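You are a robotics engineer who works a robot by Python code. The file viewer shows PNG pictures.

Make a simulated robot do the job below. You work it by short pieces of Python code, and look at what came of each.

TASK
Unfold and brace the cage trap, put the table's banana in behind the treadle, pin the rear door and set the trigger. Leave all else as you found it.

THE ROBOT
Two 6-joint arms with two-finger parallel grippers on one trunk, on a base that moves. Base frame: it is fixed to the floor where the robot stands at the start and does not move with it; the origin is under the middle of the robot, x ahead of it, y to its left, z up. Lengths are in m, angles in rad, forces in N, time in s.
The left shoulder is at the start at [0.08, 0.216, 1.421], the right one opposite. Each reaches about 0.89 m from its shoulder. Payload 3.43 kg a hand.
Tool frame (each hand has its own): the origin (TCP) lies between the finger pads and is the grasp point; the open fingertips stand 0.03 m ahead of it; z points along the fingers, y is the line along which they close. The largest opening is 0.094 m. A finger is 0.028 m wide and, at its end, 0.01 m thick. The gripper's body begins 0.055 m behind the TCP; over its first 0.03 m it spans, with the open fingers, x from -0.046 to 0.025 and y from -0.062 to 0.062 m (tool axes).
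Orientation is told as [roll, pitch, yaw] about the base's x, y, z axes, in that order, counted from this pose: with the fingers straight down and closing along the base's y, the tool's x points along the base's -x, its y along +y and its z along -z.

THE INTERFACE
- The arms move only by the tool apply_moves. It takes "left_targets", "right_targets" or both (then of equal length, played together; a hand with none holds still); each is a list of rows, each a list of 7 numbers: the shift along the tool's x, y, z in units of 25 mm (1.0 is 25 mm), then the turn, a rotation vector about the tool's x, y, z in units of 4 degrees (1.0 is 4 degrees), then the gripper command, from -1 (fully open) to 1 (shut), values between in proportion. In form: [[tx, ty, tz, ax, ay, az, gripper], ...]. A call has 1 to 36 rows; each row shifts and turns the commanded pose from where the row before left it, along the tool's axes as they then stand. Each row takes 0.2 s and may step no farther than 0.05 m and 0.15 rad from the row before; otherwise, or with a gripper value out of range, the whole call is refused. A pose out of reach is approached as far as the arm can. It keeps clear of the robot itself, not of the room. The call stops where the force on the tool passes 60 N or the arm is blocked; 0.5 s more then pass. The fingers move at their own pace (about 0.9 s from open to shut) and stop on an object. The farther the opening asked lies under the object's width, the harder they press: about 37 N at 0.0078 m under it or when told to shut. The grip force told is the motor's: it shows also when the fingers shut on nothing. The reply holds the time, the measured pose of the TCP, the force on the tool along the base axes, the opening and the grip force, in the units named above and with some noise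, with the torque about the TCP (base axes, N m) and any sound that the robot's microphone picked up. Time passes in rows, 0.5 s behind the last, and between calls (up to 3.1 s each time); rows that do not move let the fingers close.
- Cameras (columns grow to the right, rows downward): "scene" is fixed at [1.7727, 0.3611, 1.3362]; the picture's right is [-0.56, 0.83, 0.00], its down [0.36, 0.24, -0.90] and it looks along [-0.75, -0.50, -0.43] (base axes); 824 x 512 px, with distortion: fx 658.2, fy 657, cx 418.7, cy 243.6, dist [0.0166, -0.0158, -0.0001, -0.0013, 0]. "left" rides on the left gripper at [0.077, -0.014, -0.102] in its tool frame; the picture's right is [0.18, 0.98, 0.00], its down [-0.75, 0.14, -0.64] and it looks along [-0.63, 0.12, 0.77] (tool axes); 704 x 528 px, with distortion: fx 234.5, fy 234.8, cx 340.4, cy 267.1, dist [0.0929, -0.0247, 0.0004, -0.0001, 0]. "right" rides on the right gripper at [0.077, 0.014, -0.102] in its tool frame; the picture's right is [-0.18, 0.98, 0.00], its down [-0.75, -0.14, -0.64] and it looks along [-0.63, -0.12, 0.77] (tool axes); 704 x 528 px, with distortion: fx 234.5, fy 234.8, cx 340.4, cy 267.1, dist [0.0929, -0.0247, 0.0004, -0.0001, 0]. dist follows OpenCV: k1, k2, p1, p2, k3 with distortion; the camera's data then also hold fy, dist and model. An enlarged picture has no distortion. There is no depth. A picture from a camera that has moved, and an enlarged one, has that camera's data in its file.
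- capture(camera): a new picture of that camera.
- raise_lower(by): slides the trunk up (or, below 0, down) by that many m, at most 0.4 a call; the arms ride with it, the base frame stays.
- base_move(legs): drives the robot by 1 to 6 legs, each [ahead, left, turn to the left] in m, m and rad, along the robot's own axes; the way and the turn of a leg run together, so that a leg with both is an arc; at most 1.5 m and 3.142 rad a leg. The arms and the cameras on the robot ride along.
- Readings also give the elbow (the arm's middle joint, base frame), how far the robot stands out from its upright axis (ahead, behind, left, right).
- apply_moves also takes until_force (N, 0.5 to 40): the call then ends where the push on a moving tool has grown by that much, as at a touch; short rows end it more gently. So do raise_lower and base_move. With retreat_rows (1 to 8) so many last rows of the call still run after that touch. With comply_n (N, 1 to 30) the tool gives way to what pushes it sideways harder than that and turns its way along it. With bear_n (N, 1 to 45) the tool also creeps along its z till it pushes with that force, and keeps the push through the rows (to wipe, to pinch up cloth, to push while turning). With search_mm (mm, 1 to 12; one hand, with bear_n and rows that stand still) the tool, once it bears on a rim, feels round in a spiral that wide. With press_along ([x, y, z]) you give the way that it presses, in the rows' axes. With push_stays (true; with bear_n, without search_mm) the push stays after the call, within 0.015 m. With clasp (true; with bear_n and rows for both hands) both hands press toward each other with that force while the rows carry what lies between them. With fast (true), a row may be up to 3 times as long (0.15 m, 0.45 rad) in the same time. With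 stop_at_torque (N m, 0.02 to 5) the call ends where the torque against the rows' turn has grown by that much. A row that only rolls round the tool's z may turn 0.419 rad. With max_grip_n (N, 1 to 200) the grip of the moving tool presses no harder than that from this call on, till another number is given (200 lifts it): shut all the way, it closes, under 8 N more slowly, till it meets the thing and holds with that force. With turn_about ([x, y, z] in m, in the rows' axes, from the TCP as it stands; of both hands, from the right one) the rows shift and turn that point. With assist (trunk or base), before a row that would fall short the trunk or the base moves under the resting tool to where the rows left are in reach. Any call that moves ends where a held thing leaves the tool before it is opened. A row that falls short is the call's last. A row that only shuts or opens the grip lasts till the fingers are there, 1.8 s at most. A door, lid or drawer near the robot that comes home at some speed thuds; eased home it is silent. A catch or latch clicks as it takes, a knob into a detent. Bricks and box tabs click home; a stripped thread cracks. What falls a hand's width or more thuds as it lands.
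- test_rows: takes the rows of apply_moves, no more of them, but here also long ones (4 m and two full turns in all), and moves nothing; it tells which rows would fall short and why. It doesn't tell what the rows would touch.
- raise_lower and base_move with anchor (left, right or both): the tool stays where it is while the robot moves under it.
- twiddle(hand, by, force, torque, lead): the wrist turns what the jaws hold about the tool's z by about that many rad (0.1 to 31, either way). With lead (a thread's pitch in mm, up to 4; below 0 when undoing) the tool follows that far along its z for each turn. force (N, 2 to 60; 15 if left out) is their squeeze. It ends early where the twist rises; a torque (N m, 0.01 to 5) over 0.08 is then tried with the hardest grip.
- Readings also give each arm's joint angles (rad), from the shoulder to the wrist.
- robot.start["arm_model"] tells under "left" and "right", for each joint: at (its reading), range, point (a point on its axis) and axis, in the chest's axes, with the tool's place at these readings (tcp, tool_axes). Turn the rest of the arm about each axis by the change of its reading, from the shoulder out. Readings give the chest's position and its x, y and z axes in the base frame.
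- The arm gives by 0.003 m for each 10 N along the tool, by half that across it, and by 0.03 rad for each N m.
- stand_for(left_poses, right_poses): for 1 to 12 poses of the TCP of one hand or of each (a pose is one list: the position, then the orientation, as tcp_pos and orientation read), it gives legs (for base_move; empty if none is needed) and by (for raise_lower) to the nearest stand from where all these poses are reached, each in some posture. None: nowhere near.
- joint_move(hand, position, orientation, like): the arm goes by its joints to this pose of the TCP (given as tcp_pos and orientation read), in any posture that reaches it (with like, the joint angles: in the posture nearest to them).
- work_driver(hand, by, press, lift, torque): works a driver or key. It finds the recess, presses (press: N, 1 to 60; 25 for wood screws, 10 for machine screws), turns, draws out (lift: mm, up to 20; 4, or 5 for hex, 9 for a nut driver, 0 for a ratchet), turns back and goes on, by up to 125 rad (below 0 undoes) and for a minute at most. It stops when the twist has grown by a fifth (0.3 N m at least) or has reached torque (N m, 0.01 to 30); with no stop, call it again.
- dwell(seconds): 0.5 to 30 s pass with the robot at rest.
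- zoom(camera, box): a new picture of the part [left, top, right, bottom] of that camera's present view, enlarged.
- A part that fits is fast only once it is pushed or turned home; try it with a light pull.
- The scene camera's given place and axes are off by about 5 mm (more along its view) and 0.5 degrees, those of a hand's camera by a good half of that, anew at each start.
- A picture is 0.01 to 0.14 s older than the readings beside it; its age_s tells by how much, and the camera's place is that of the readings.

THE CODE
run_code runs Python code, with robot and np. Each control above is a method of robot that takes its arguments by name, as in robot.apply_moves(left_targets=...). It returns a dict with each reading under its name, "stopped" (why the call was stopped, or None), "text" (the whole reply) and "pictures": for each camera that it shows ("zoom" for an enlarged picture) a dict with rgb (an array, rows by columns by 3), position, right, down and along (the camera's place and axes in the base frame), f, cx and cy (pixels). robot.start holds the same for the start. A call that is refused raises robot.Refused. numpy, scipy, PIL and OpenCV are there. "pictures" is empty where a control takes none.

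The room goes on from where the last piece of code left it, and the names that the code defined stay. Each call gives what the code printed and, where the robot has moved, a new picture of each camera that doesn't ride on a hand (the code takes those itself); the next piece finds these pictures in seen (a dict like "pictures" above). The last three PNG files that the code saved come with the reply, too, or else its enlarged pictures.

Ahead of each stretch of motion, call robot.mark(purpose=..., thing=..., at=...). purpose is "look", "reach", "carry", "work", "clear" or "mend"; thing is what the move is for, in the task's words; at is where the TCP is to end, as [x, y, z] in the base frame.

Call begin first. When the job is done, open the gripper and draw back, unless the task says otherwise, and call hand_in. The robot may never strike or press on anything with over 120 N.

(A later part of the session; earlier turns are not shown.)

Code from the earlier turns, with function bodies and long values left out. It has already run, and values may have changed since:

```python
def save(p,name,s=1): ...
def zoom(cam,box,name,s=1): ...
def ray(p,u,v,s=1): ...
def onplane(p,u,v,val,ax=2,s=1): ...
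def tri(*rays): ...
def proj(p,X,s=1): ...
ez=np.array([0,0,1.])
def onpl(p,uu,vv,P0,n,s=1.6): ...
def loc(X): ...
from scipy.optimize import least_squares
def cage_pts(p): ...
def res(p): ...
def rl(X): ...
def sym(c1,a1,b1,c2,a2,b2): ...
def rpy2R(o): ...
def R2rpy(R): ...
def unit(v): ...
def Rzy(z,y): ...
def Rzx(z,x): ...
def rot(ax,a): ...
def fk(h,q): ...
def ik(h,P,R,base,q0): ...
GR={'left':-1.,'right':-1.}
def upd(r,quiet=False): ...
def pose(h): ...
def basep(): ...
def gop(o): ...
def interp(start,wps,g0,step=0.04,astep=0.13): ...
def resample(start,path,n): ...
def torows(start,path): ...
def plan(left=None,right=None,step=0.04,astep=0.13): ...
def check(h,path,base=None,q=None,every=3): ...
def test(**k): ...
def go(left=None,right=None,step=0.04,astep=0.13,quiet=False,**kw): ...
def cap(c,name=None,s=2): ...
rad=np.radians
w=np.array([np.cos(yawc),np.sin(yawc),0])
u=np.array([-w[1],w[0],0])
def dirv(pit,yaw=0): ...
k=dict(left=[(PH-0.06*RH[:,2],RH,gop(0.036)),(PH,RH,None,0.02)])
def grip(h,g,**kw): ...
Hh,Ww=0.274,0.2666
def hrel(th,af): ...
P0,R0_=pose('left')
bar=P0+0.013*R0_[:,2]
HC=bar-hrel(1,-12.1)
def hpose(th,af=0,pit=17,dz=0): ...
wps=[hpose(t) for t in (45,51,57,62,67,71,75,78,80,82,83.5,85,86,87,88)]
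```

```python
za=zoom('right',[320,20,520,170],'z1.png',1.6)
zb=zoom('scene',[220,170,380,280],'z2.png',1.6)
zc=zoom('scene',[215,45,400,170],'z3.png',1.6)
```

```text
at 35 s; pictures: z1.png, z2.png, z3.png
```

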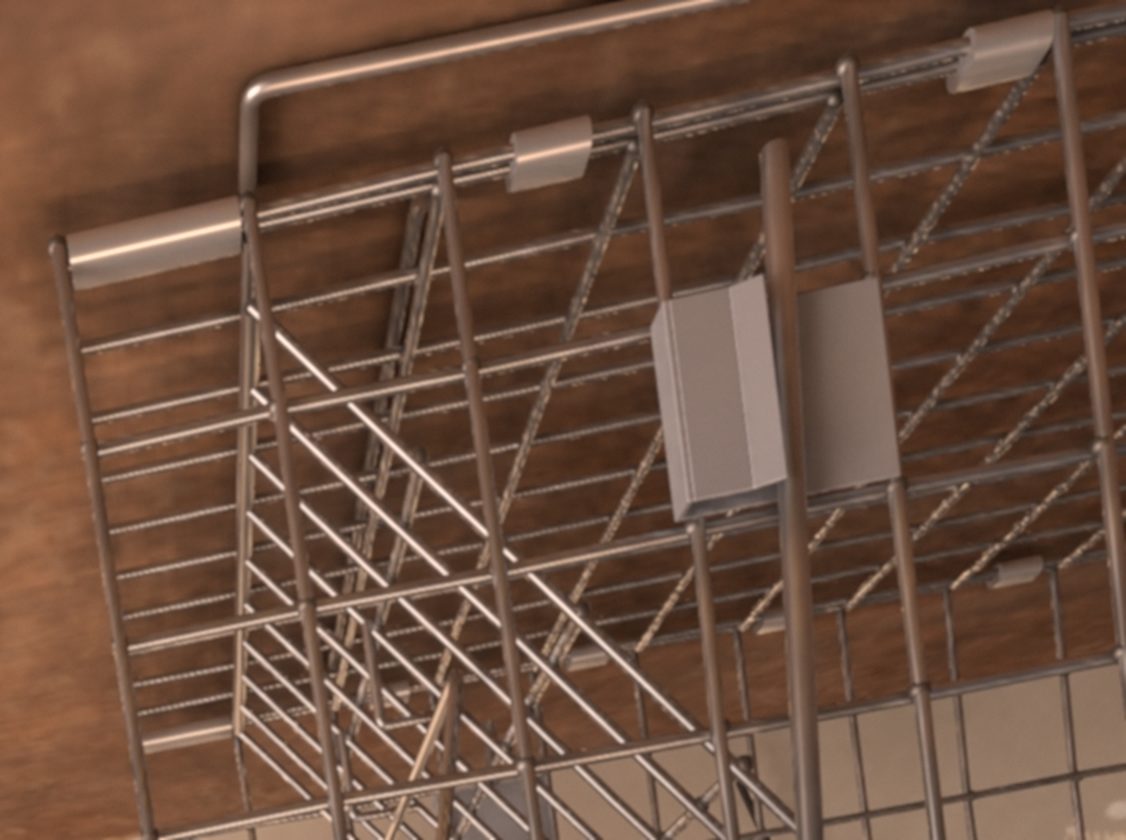

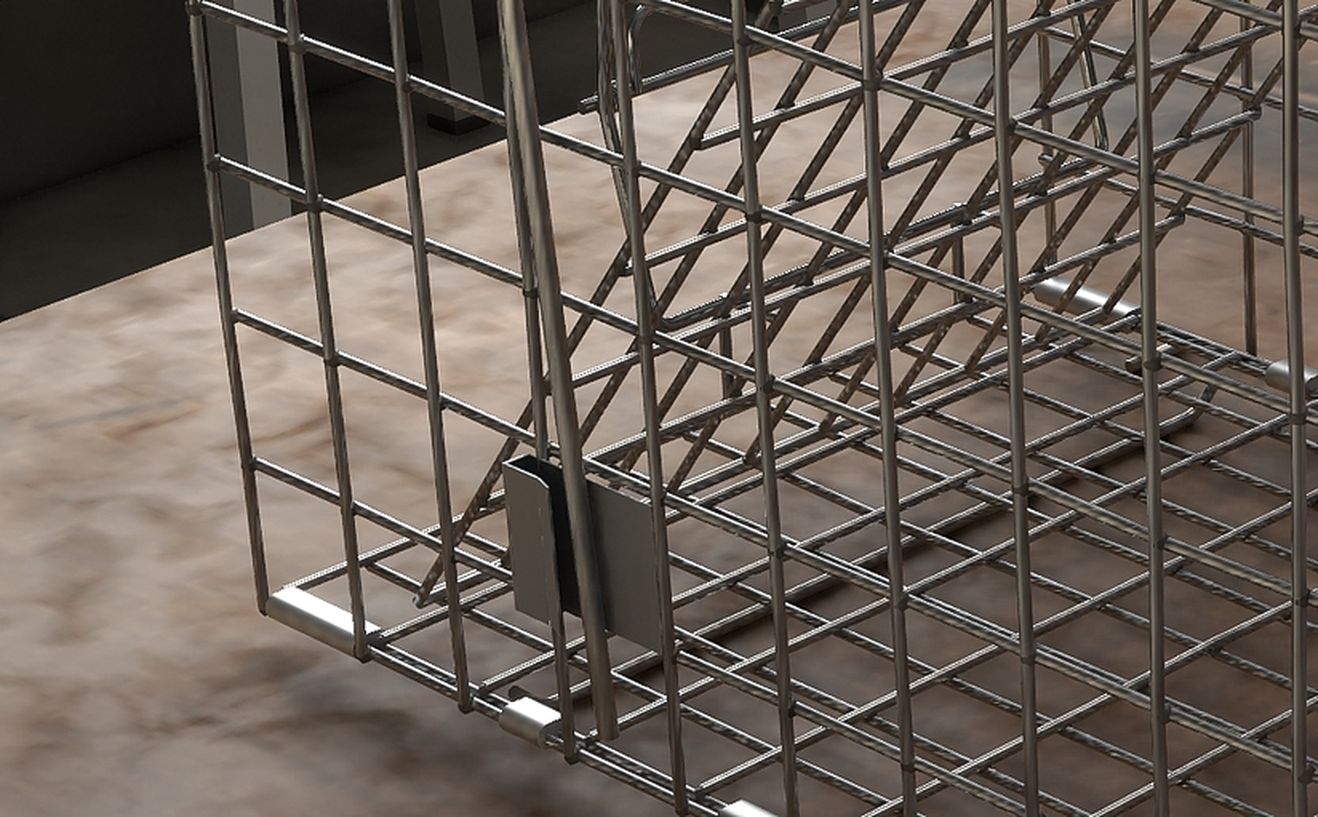

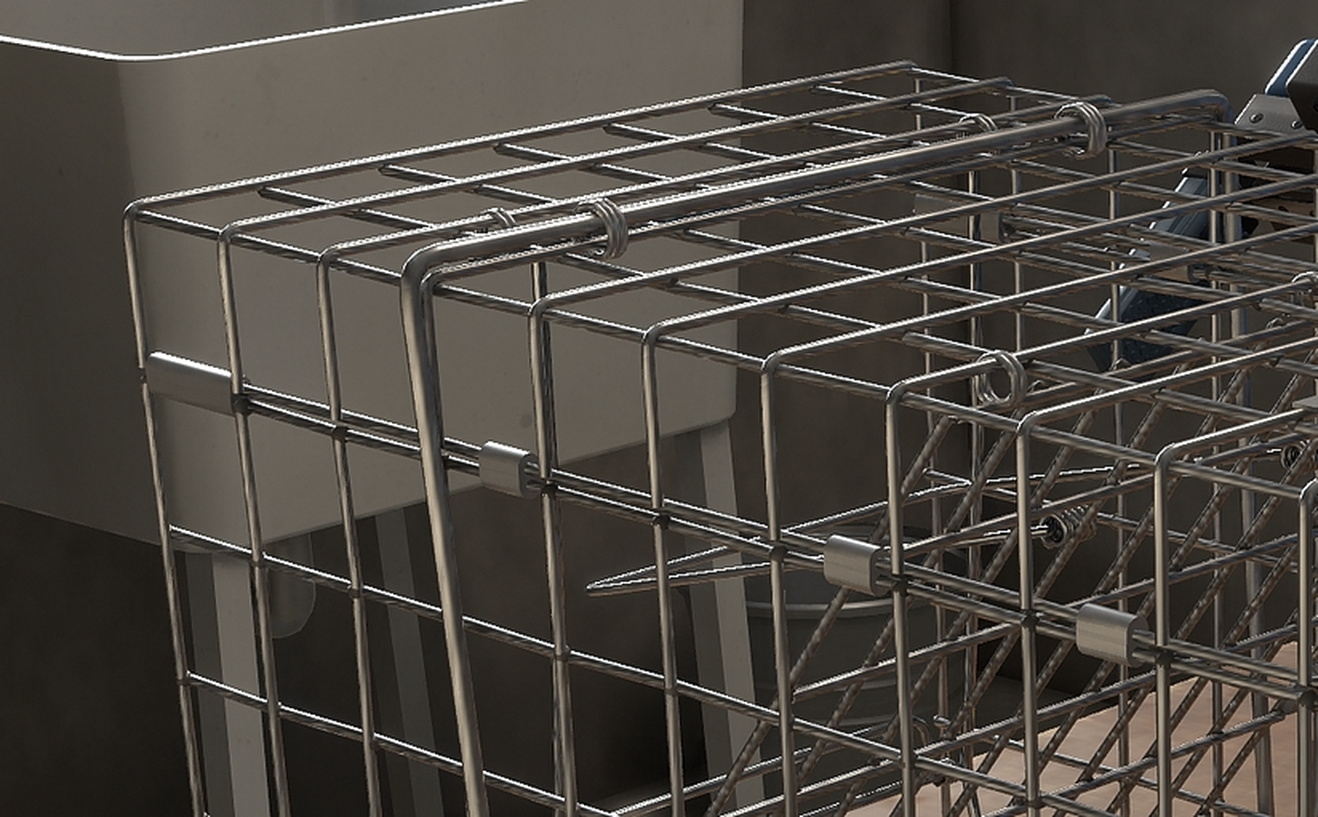

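```python
zd=zoom('scene',[560,270,800,460],'z1.png',1.6)
ze=zoom('scene',[620,100,810,240],'z2.png',1.6)
zf=zoom('right',[330,130,570,310],'z3.png',1.6)
```

```text
at 35 s; pictures: z1.png, z2.png, z3.png
```

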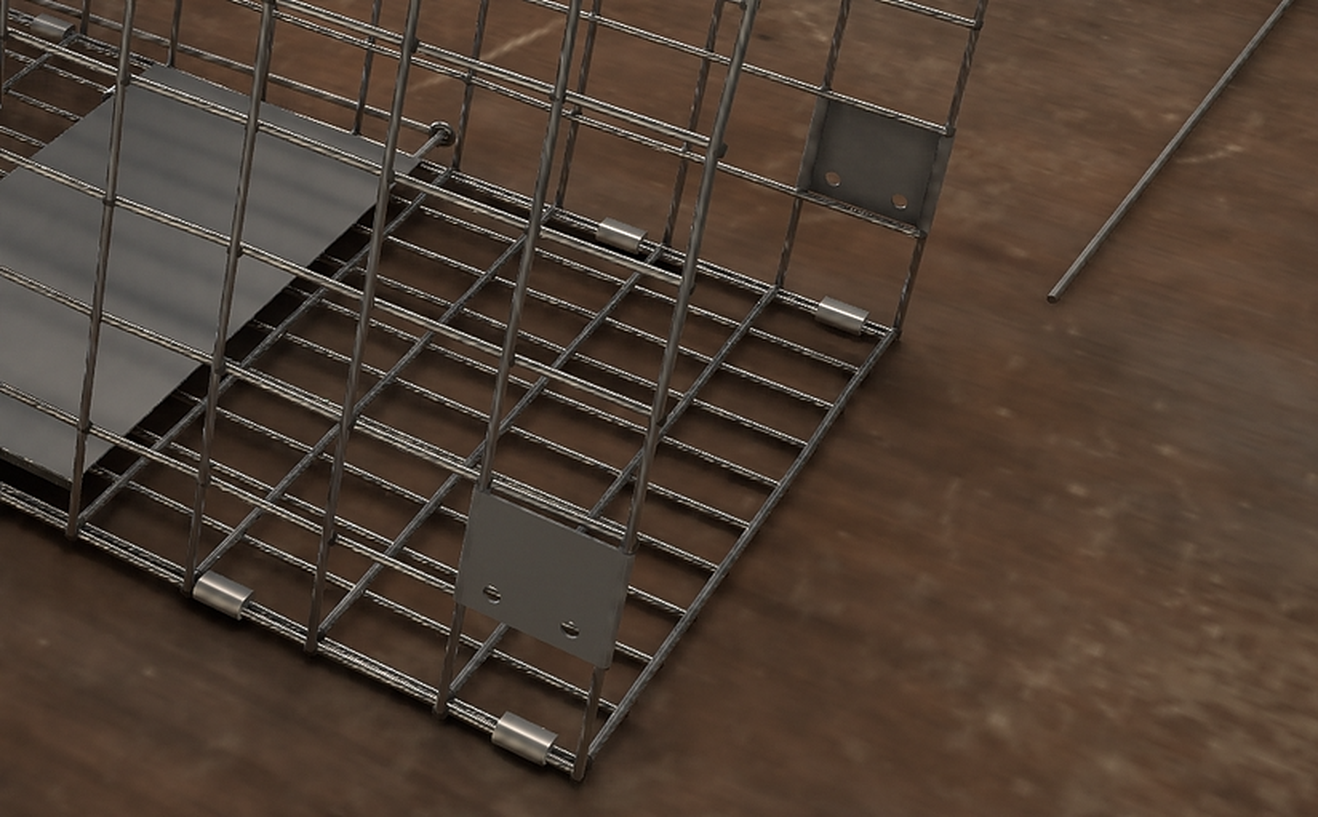

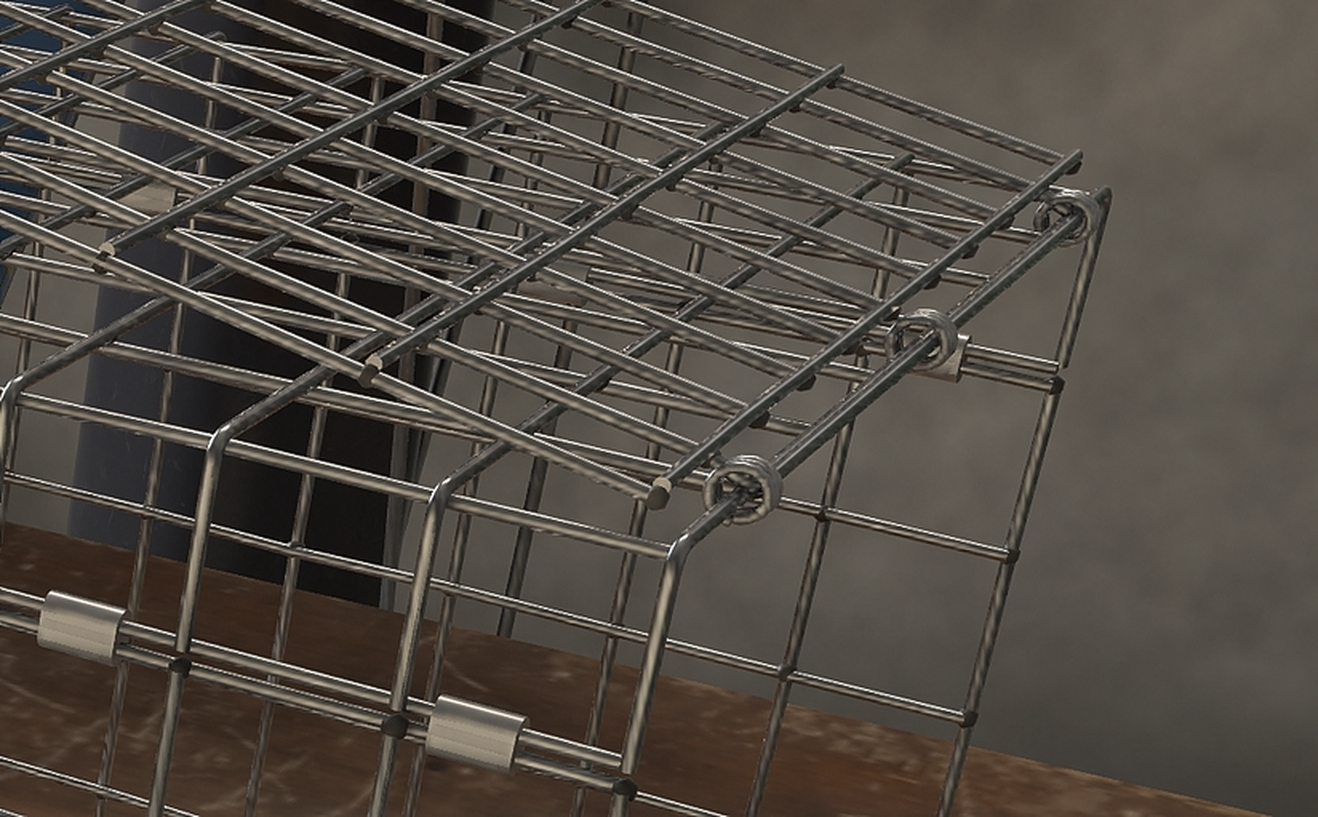

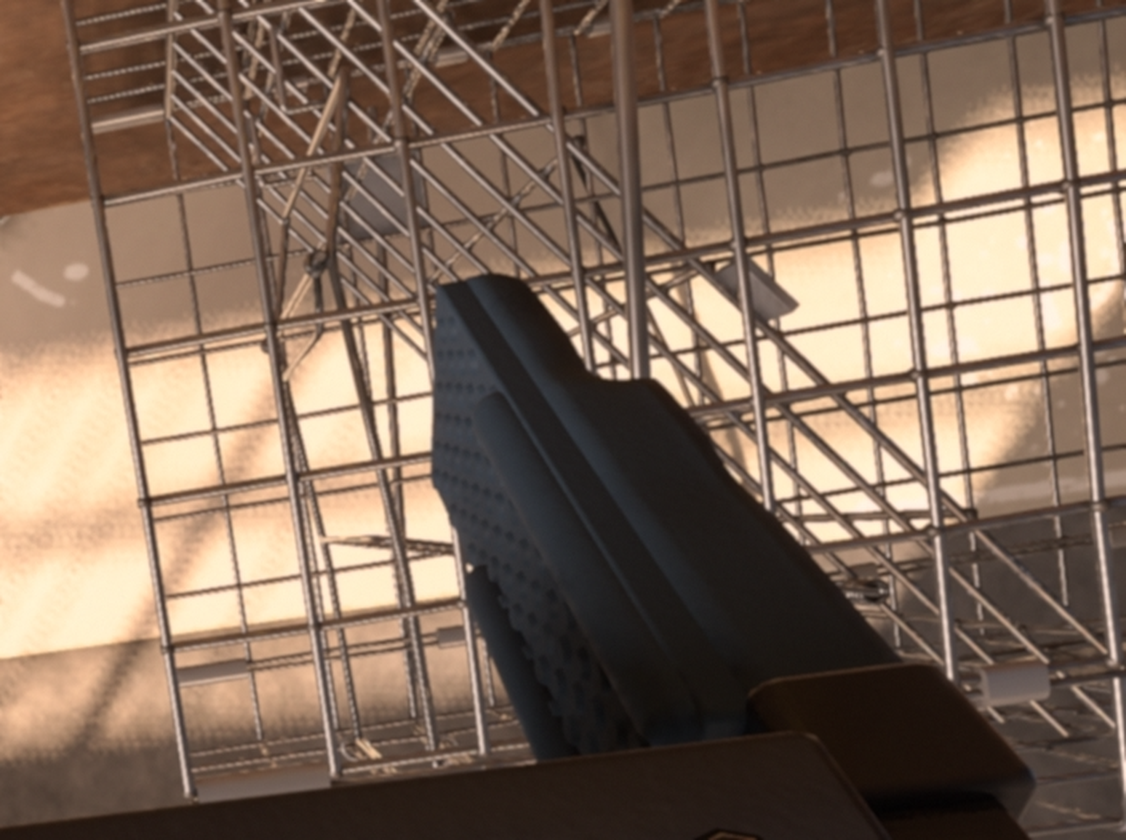

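```python
def cage_pts2(p):
    x,y,z,yaw,pit,L,W,H,lip,af,aw=p
    P,ax=cage_pts(p);P['rfb']=P['rfb']+0.006*ax[3];return P,ax
def fitcage(obs,p0,fixdims=None):
    def res(p):
        P,_=cage_pts2(p);r=[]
        for ob in obs:
            n,c,a,b=ob[:4];o,d=ray(c,a,b,ob[4] if len(ob)>4 else 1.6); r+=list(np.cross(P[n]-o,d))
        if fixdims is not None: r+=list(3*(p[5:9]-fixdims))
        return r
    f=least_squares(res,p0);print('xyz',f.x[:3],'yaw,pit',f.x[3:5],'dims',f.x[5:9],'floor,wall deg',np.degrees(f.x[9:]),'maxres',np.abs(f.fun).max());return f.x
obs=[('ffb',zb,263,608),('fnb',za,57,243),('ffr',zc,130,207),('fnr',zc,916,64),('fft',zc,143,374),('rfb',zd,579,775),('rnb',zd,897,333),('rfr',ze,678,545),('rnr',ze,1106,190),('rft',ze,625,790),('rnt',ze,1055,383),('fnt',zf,190,795)]
p1=fitcage(obs,[0.8,-0.46,0.8,-0.07,0,0.765,0.267,0.274,0.0375,0,1.55])
P1,ax1=cage_pts2(p1)
for k_,v in P1.items():print(k_,v)
print('brace tip near',onpl(za,775,150,P1['fnb']-0.006*w,w))
```

```text
xyz [ 0.7903 -0.4631  0.8049] yaw,pit [-0.1082 -0.0112] dims [0.767  0.2699 0.2736 0.0411] floor,wall deg [ 0.14   89.8639] maxres 0.0021141734833015624
fnb [ 0.7903 -0.4631  0.8049]
fnt [ 0.7913 -0.4601  1.0784]
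fnr [ 0.7912 -0.4597  1.1196]
ffb [ 1.0587 -0.4923  0.8056]
fft [ 1.0597 -0.4893  1.0791]
ffr [ 1.0596 -0.4888  1.1202]
rnb [0.8732 0.2994 0.7963]
rnt [0.8742 0.3024 1.0699]
rnr [0.8741 0.3028 1.111 ]
rfb [1.1415 0.2702 0.797 ]
rft [1.1425 0.2732 1.0705]
rfr [1.1425 0.2737 1.1116]
clipA [ 0.8099 -0.2833  0.8371]
clipB [ 0.8101 -0.2829  0.8713]
brace tip near [ 0.7952 -0.327   0.8231]
at 35 s; pictures: none, as the robot has not moved
```

```python
yawc=-0.108;w=np.array([np.cos(yawc),np.sin(yawc),0]);u=np.array([-w[1],w[0],0]);CO=np.array([0.7903,-0.4631,0.])
def C(a,b,z): return CO+a*u+b*w+z*ez
def cl(X): d=np.array(X)-CO;return np.array([d@u,d@w,d[2]])
RB=Rzy(dirv(28),u)
tipoff=RB@np.array([-0.014,0,0.03])
PB=C(0.154,-0.025,0.902)-tipoff
robot.mark(purpose='reach',thing='cage trap brace',at=[float(v) for v in PB])
Pl,Rl=pose('left')
k=dict(left=[(Pl-0.009*ez,Rl)],right=[(PB,RB,1.)])
check('right',plan(**k)['right'],every=2);test(**k)
r=go(**k)
R5=cap('right','r.png');zb=zoom('scene',[330,130,490,240],'z2.png',1.6)
```

```text
right 0 [ 0.644 -0.425  0.999] q [-0.69  0.46  0.    2.09  0.05 -1.57 -0.04] err 0.000 elb [ 0.27 -0.38  0.87] wr [ 0.47 -0.41  1.11]
right 2 [ 0.686 -0.376  0.961] q [-0.82  0.43  0.    1.93 -0.06 -1.35  0.05] err 0.000 elb [ 0.26 -0.35  0.87] wr [ 0.51 -0.36  1.07]
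right 4 [ 0.728 -0.328  0.923] q [-0.93  0.46  0.    1.72 -0.18 -1.13  0.17] err 0.000 elb [ 0.27 -0.33  0.87] wr [ 0.55 -0.31  1.02]
right 5 [ 0.749 -0.304  0.904] q [-0.98  0.48  0.    1.59 -0.25 -1.02  0.25] err 0.000 elb [ 0.28 -0.32  0.88] wr [ 0.57 -0.28  1.  ]
6 every row is in reach
stopped: None | base [0.1799, -0.1467, -0.839] chest z 1.1817
  left [0.9541, -0.0683, 1.1765] [-1.295, 0.0, 1.487] F [1.3, 2.7, -3.5] T [-0.37, 0.04, 0.1] open 0.003 37.2 q [0.873, 0.705, 0.0, 2.236, 0.11, -1.648, 1.548] elb [0.6575, -0.0538, 0.9291]
  right [0.7474, -0.3057, 0.9041] [-0.002, -1.085, -0.103] F [-0.4, 0.5, -0.3] T [0.0, -0.01, 0.03] open 0.0002 25.0 q [-0.974, 0.487, 0.0, 1.592, -0.246, -1.016, 0.243] elb [0.2722, -0.3255, 0.8767]
  >> left joints allow a turn about the tool's z of: [4.538, -1.396]
  >> right joints allow a turn about the tool's z of: [2.618, -3.142]
at 37 s; pictures: scene, r.png, z2.png
```

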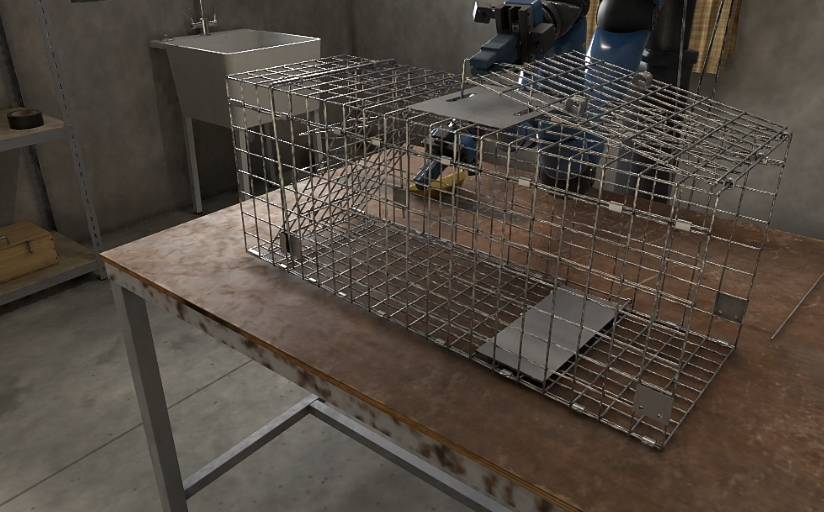

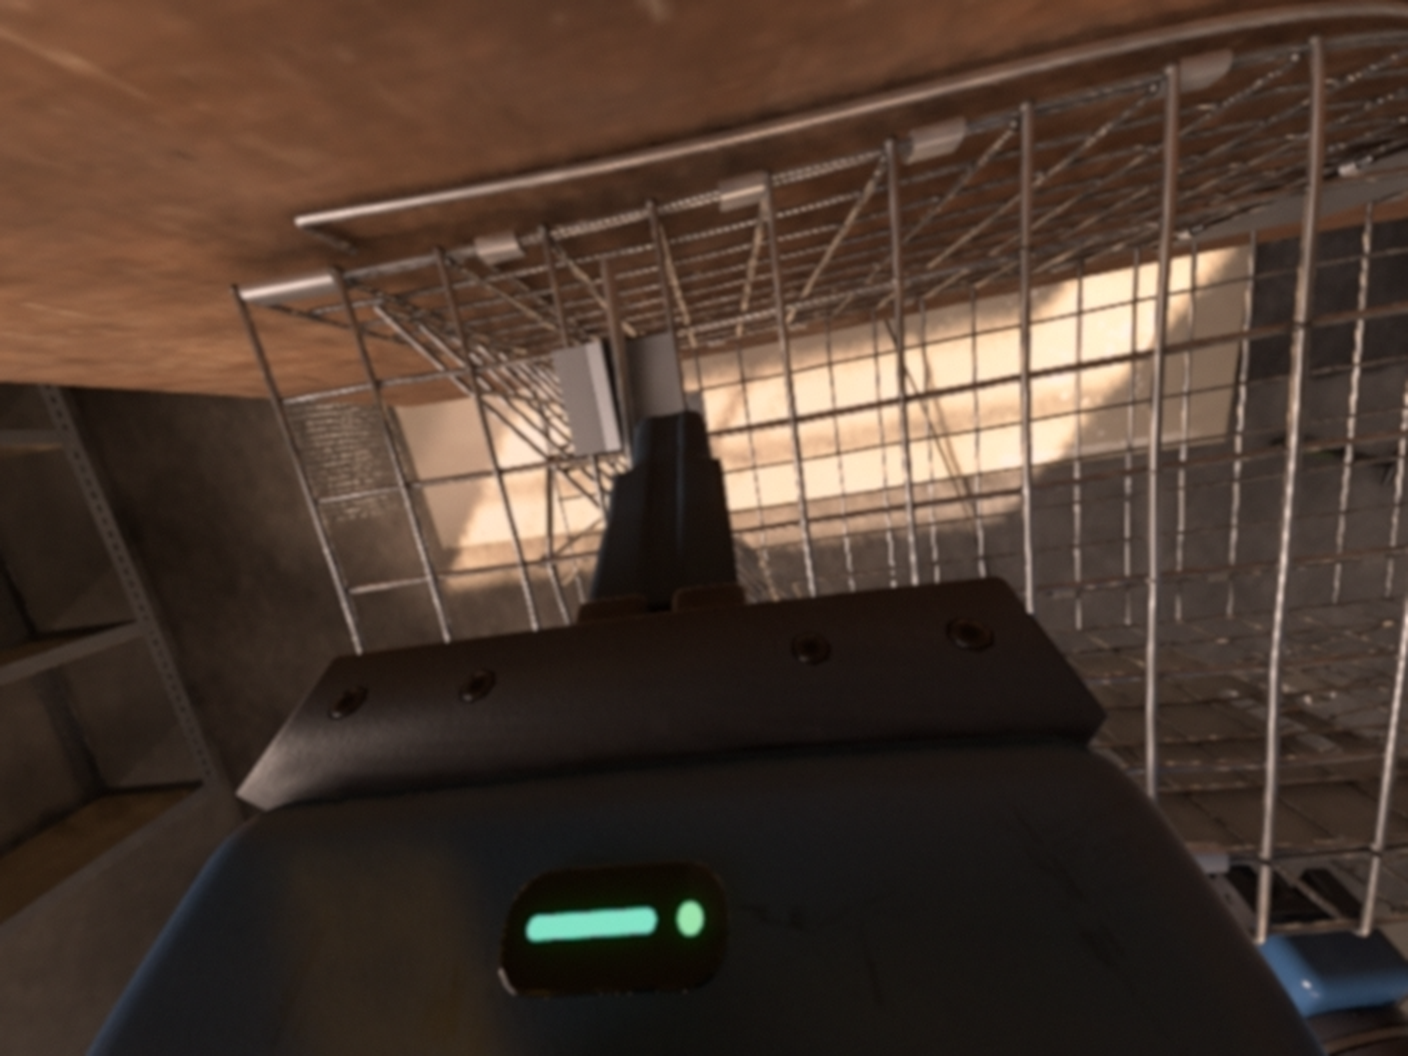

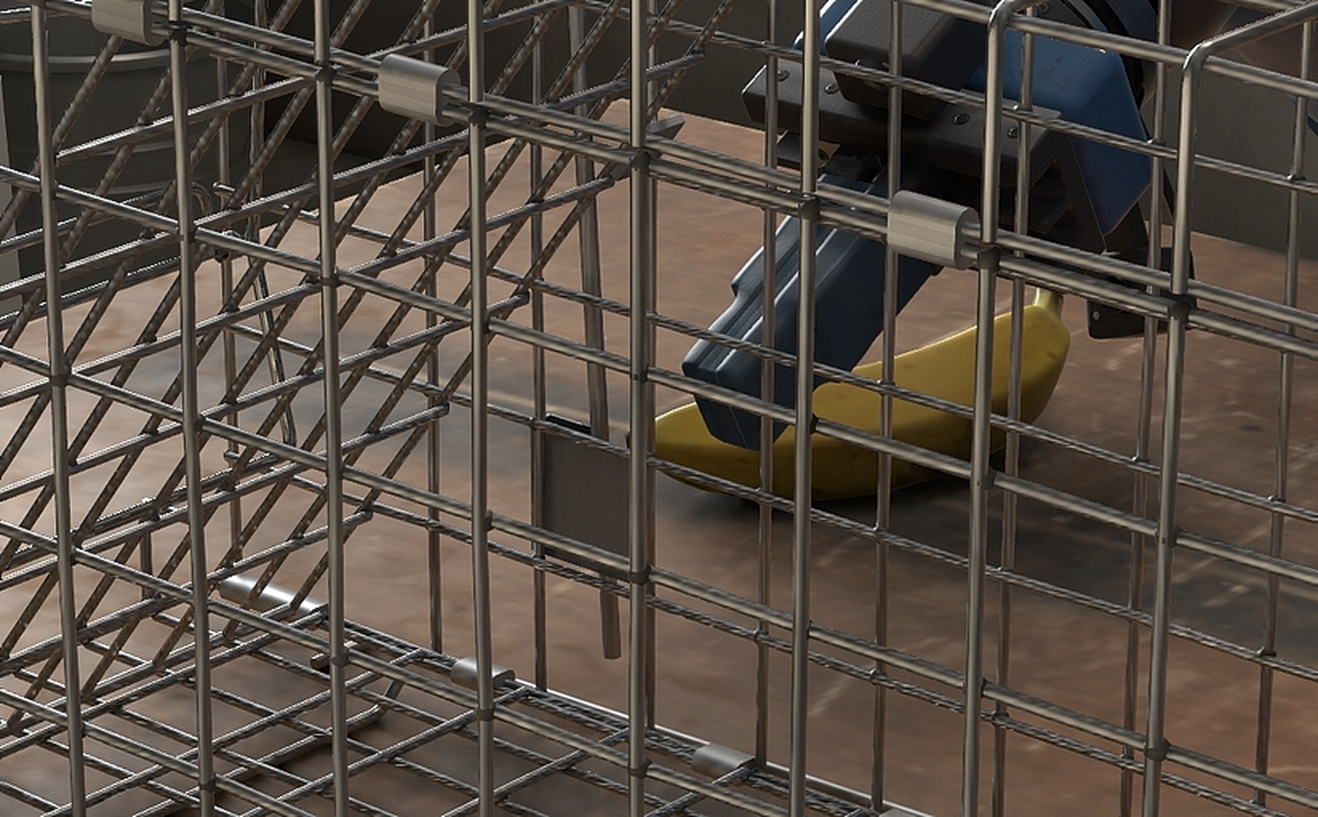

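```python
for n,rs in dict(tip=[ray(R5,604,261,2),ray(zb,612,657,1.6),ray(za,775,148,1.6)],w5=[ray(R5,651,203,2),ray(za,847,65,1.6),ray(zb,652,730,1.6)],w1=[ray(R5,238,289,2),ray(za,57,243,1.6)],hook=[ray(R5,300,221,2),ray(za,250,92,1.6)]).items():
    X,e=tri(*rs);print(n,cl(X),e)
Pr,Rr=pose('right')
print('tip',cl(Pr+Rr@[-0.014,0,0.03]),proj(zb,Pr+Rr@[-0.014,0,0.03],1.6),proj(R5,Pr+Rr@[0.014,0,0.03],2))
r=go(right=[(C(0.154,0.003,0.902)-tipoff,RB,1.,0.005)],until_force=2.5)
Pr,Rr=pose('right');print('tip',cl(Pr+Rr@[-0.014,0,0.03]))
zb2=zoom('scene',[370,145,450,215],'z2.png',1.6)
```

```text
tip [ 0.1362 -0.0048  0.8199] [0.0026, 0.0017, 0.0018]
w5 [0.1542 0.0002 0.8047] [0.0016, 0.001, 0.0009]
w1 [ 0.0006 -0.0043  0.8084] [0.0006, 0.0006]
hook [ 0.0405 -0.0167  0.7981] [0.0004, 0.0004]
tip [ 0.152  -0.0266  0.9025] [[710.3784 348.252 ]] [[670.3936 417.1475]]
stopped: stopped in row 6 (right hand): the force on the tool changed by as much as was asked; the commanded pose now lies on the row's line, as far along as the tool got | base [0.18, -0.1468, -0.839] chest z 1.1803
  left [0.9556, -0.0686, 1.1772] [-1.285, 0.003, 1.491] F [0.8, 2.2, -14.4] T [-0.05, 0.12, 0.06] open 0.003 36.6 q [0.874, 0.714, 0.0, 2.236, 0.11, -1.662, 1.552] elb [0.6608, -0.0577, 0.9283]
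  right [0.7708, -0.307, 0.9046] [-0.004, -1.085, -0.103] F [-0.3, -0.3, -0.1] T [0.0, 0.0, -0.02] open 0.0002 25.3 q [-0.963, 0.548, 0.0, 1.492, -0.243, -0.977, 0.244] elb [0.2902, -0.3234, 0.8934]
  >> right joints allow a turn about the tool's z of: [2.618, -3.142]
  >> stopped in row 6 (right hand): the force on the tool changed by as much as was asked; the commanded pose now lies on the row's line, as far along as the tool got
tip [ 0.1531 -0.0031  0.903 ]
at 39 s; pictures: scene, z2.png
```

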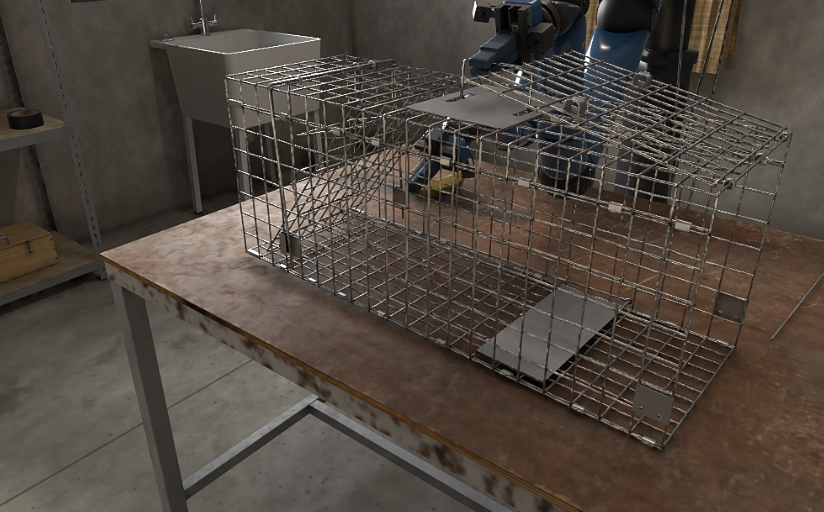

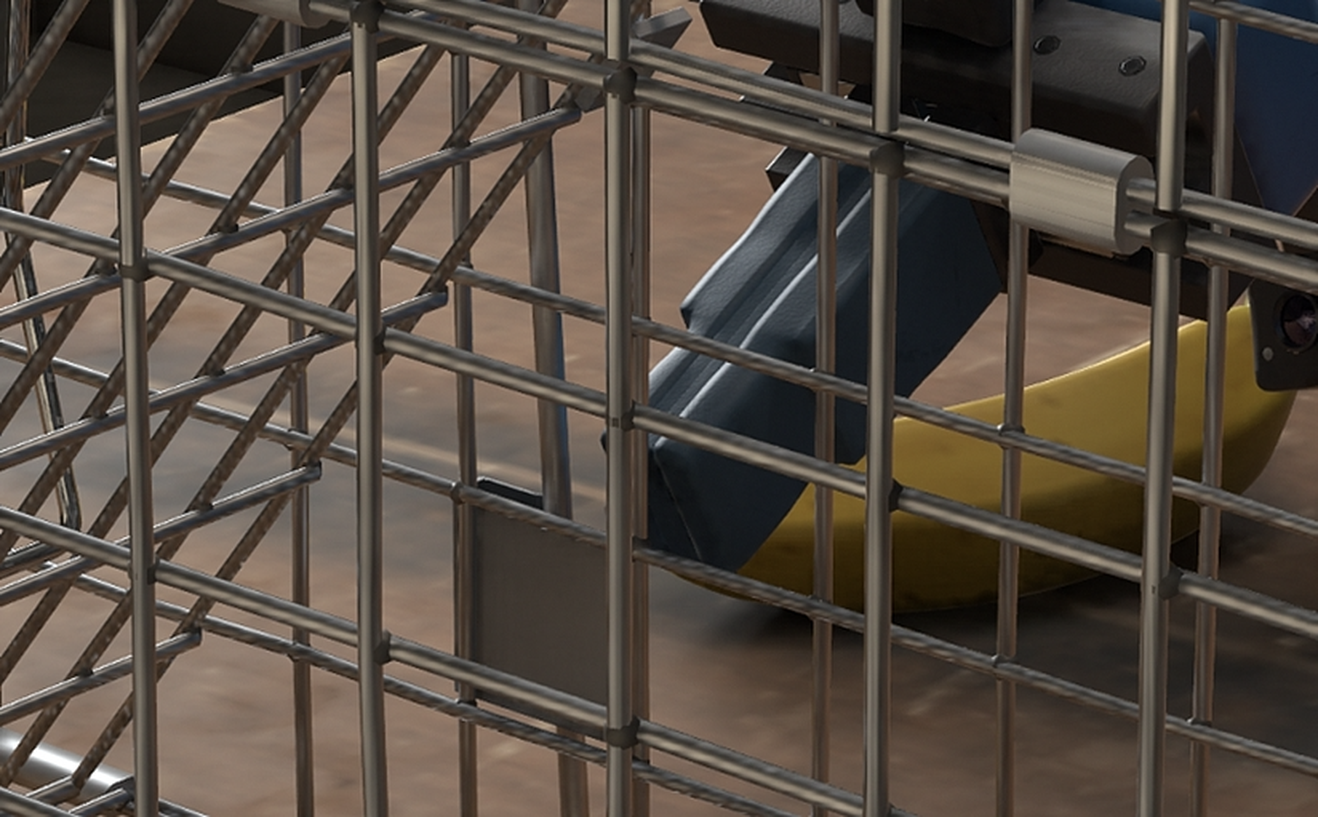

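```python
tg=C(0.129,-0.002,0.903)-tipoff
robot.mark(purpose='work',thing='cage trap brace (push into its clips)',at=[float(v) for v in tg])
r=go(right=[(C(0.148,-0.002,0.903)-tipoff,RB,1.,0.005),(tg,RB,1.,0.003)],until_force=14)
Pr,Rr=pose('right');print('tip',cl(Pr+Rr@[-0.014,0,0.03]))
z=zoom('scene',[250,205,330,275],'z1.png',1.6);z=zoom('right',[260,100,420,260],'z2.png',1.6)
```

```text
stopped: stopped in row 9 (right hand): the force on the tool changed by as much as was asked; the commanded pose now lies on the row's line, as far along as the tool got | base [0.1799, -0.1468, -0.839] chest z 1.1819
  left [0.9568, -0.0719, 1.1766] [-1.277, 0.005, 1.49] F [-0.3, -1.6, -17.6] T [-0.03, 0.15, -0.01] open 0.003 36.6 q [0.867, 0.721, 0.0, 2.234, 0.103, -1.674, 1.557] elb [0.6621, -0.0593, 0.9322]
  right [0.7703, -0.3255, 0.9038] [0.02, -1.081, -0.117] F [1.1, 1.3, -0.1] T [0.05, -0.04, 0.06] open 0.0002 25.1 q [-0.927, 0.543, 0.0, 1.503, -0.19, -0.976, 0.202] elb [0.2899, -0.3297, 0.8899]
  >> right joints allow a turn about the tool's z of: [2.793, -3.142]
  >> stopped in row 9 (right hand): the force on the tool changed by as much as was asked; the commanded pose now lies on the row's line, as far along as the tool got
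tip [ 0.1349 -0.0017  0.902 ]
at 41 s; pictures: scene, z1.png, z2.png
```

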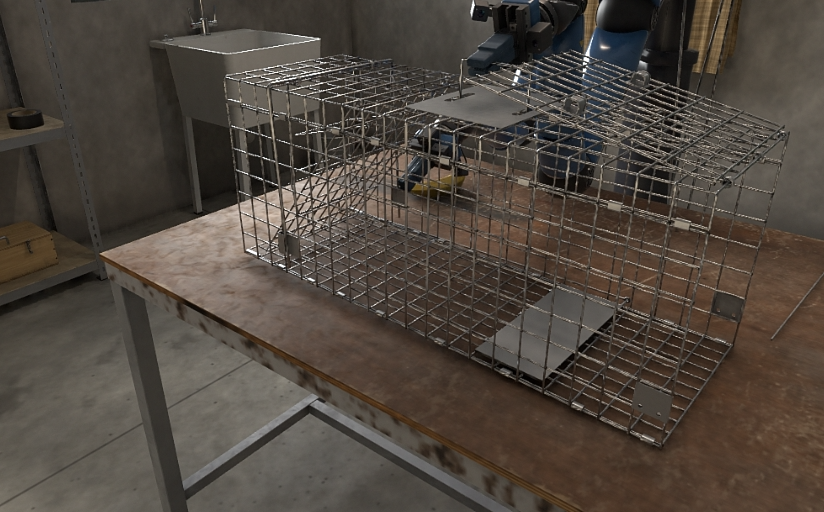

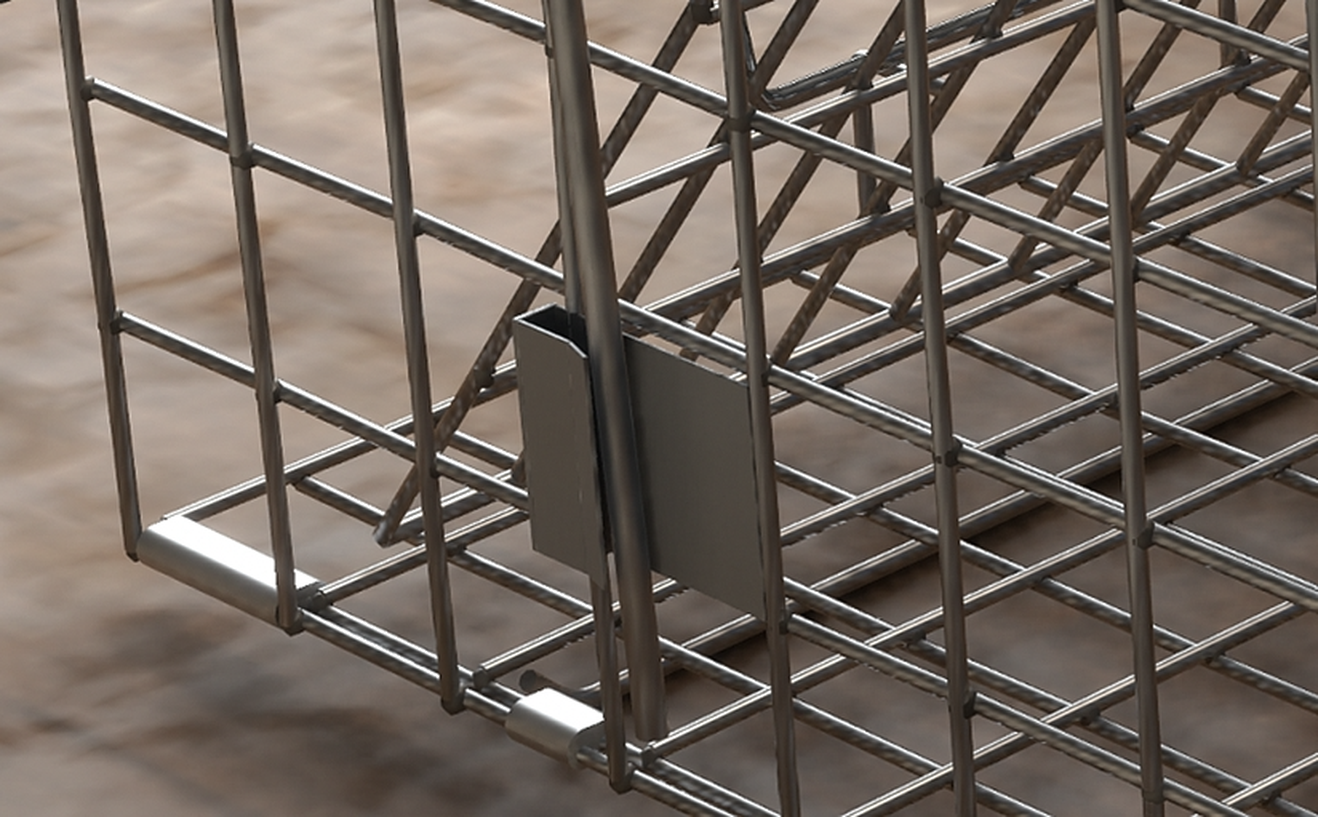

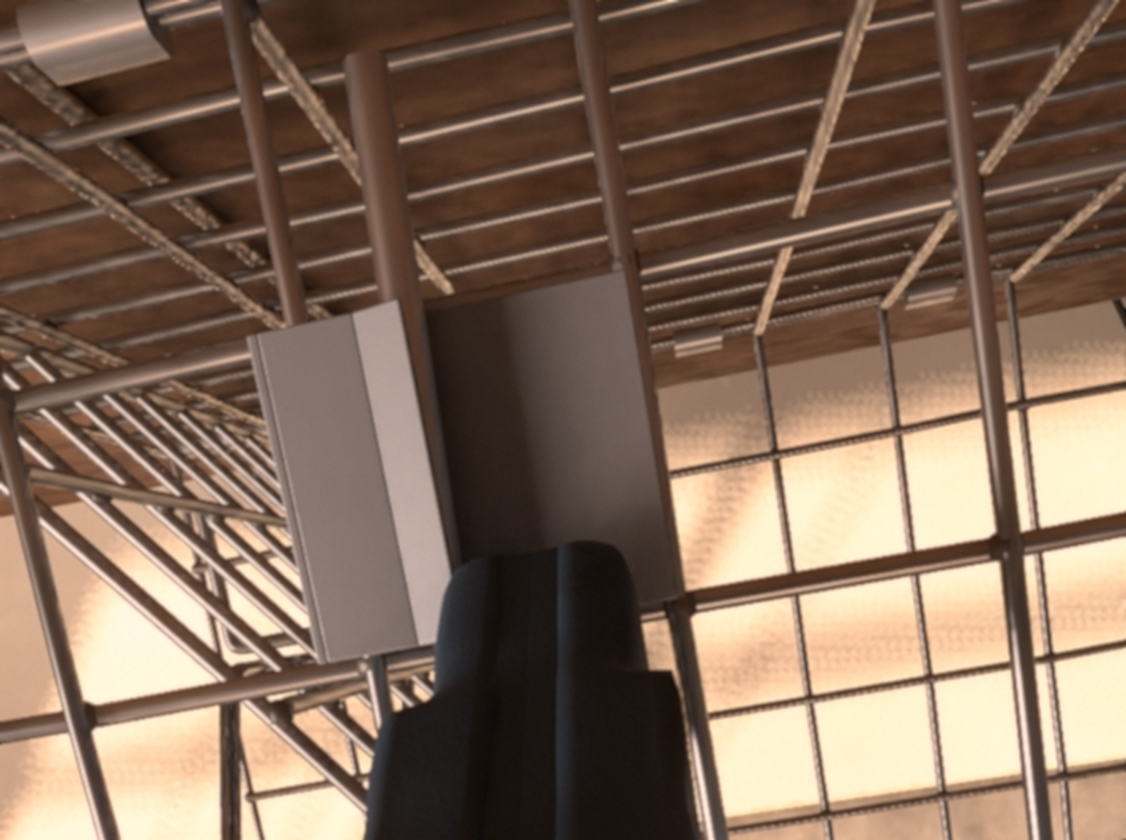

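```python
Pl,Rl=pose('left');Pr,Rr=pose('right')
r=go(left=[(Pl-0.013*ez,Rl)],right=[(Pr+0.012*ez+0.001*u,Rr)])
Pr,Rr=pose('right');print('tip',cl(Pr+Rr@[-0.014,0,0.03]))
r=go(right=[(Pr-0.022*u,Rr,1.,0.003)],until_force=26)
Pr,Rr=pose('right');print('tip',cl(Pr+Rr@[-0.014,0,0.03]))
z=zoom('scene',[250,205,330,275],'z1.png',1.6);z=zoom('right',[260,100,420,260],'z2.png',1.6)
```

```text
stopped: None | base [0.1799, -0.1467, -0.839] chest z 1.1808
  left [0.9508, -0.0706, 1.1769] [-1.305, 0.007, 1.488] F [0.2, 0.8, 6.9] T [-0.08, -0.08, 0.02] open 0.003 37.2 q [0.867, 0.693, 0.0, 2.25, 0.105, -1.637, 1.555] elb [0.6547, -0.0568, 0.9271]
  right [0.7698, -0.3231, 0.9172] [0.005, -1.077, -0.114] F [0.2, -0.3, 0.9] T [0.04, 0.0, 0.02] open 0.0002 25.4 q [-0.934, 0.562, 0.0, 1.51, -0.206, -1.016, 0.208] elb [0.2955, -0.3321, 0.8954]
  >> left joints allow a turn about the tool's z of: [4.538, -1.396]
  >> right joints allow a turn about the tool's z of: [2.793, -3.142]
tip [ 0.1369 -0.0024  0.9153]
stopped: None | base [0.18, -0.1465, -0.839] chest z 1.1809
  left [0.9504, -0.0706, 1.1769] [-1.303, 0.007, 1.488] F [-1.9, -4.0, 5.1] T [-0.03, -0.02, 0.11] open 0.003 37.6 q [0.864, 0.693, 0.0, 2.25, 0.101, -1.641, 1.555] elb [0.6538, -0.0573, 0.9251]
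  right [0.7671, -0.3367, 0.9166] [0.014, -1.078, -0.103] F [3.7, 13.4, 1.6] T [0.04, -0.04, 0.41] open 0.0002 24.9 q [-0.897, 0.55, 0.0, 1.531, -0.148, -1.012, 0.155] elb [0.293, -0.3376, 0.8914]
  >> right joints allow a turn about the tool's z of: [2.793, -3.142]
tip [ 0.1237 -0.0036  0.9147]
at 45 s; pictures: scene, z1.png, z2.png
```

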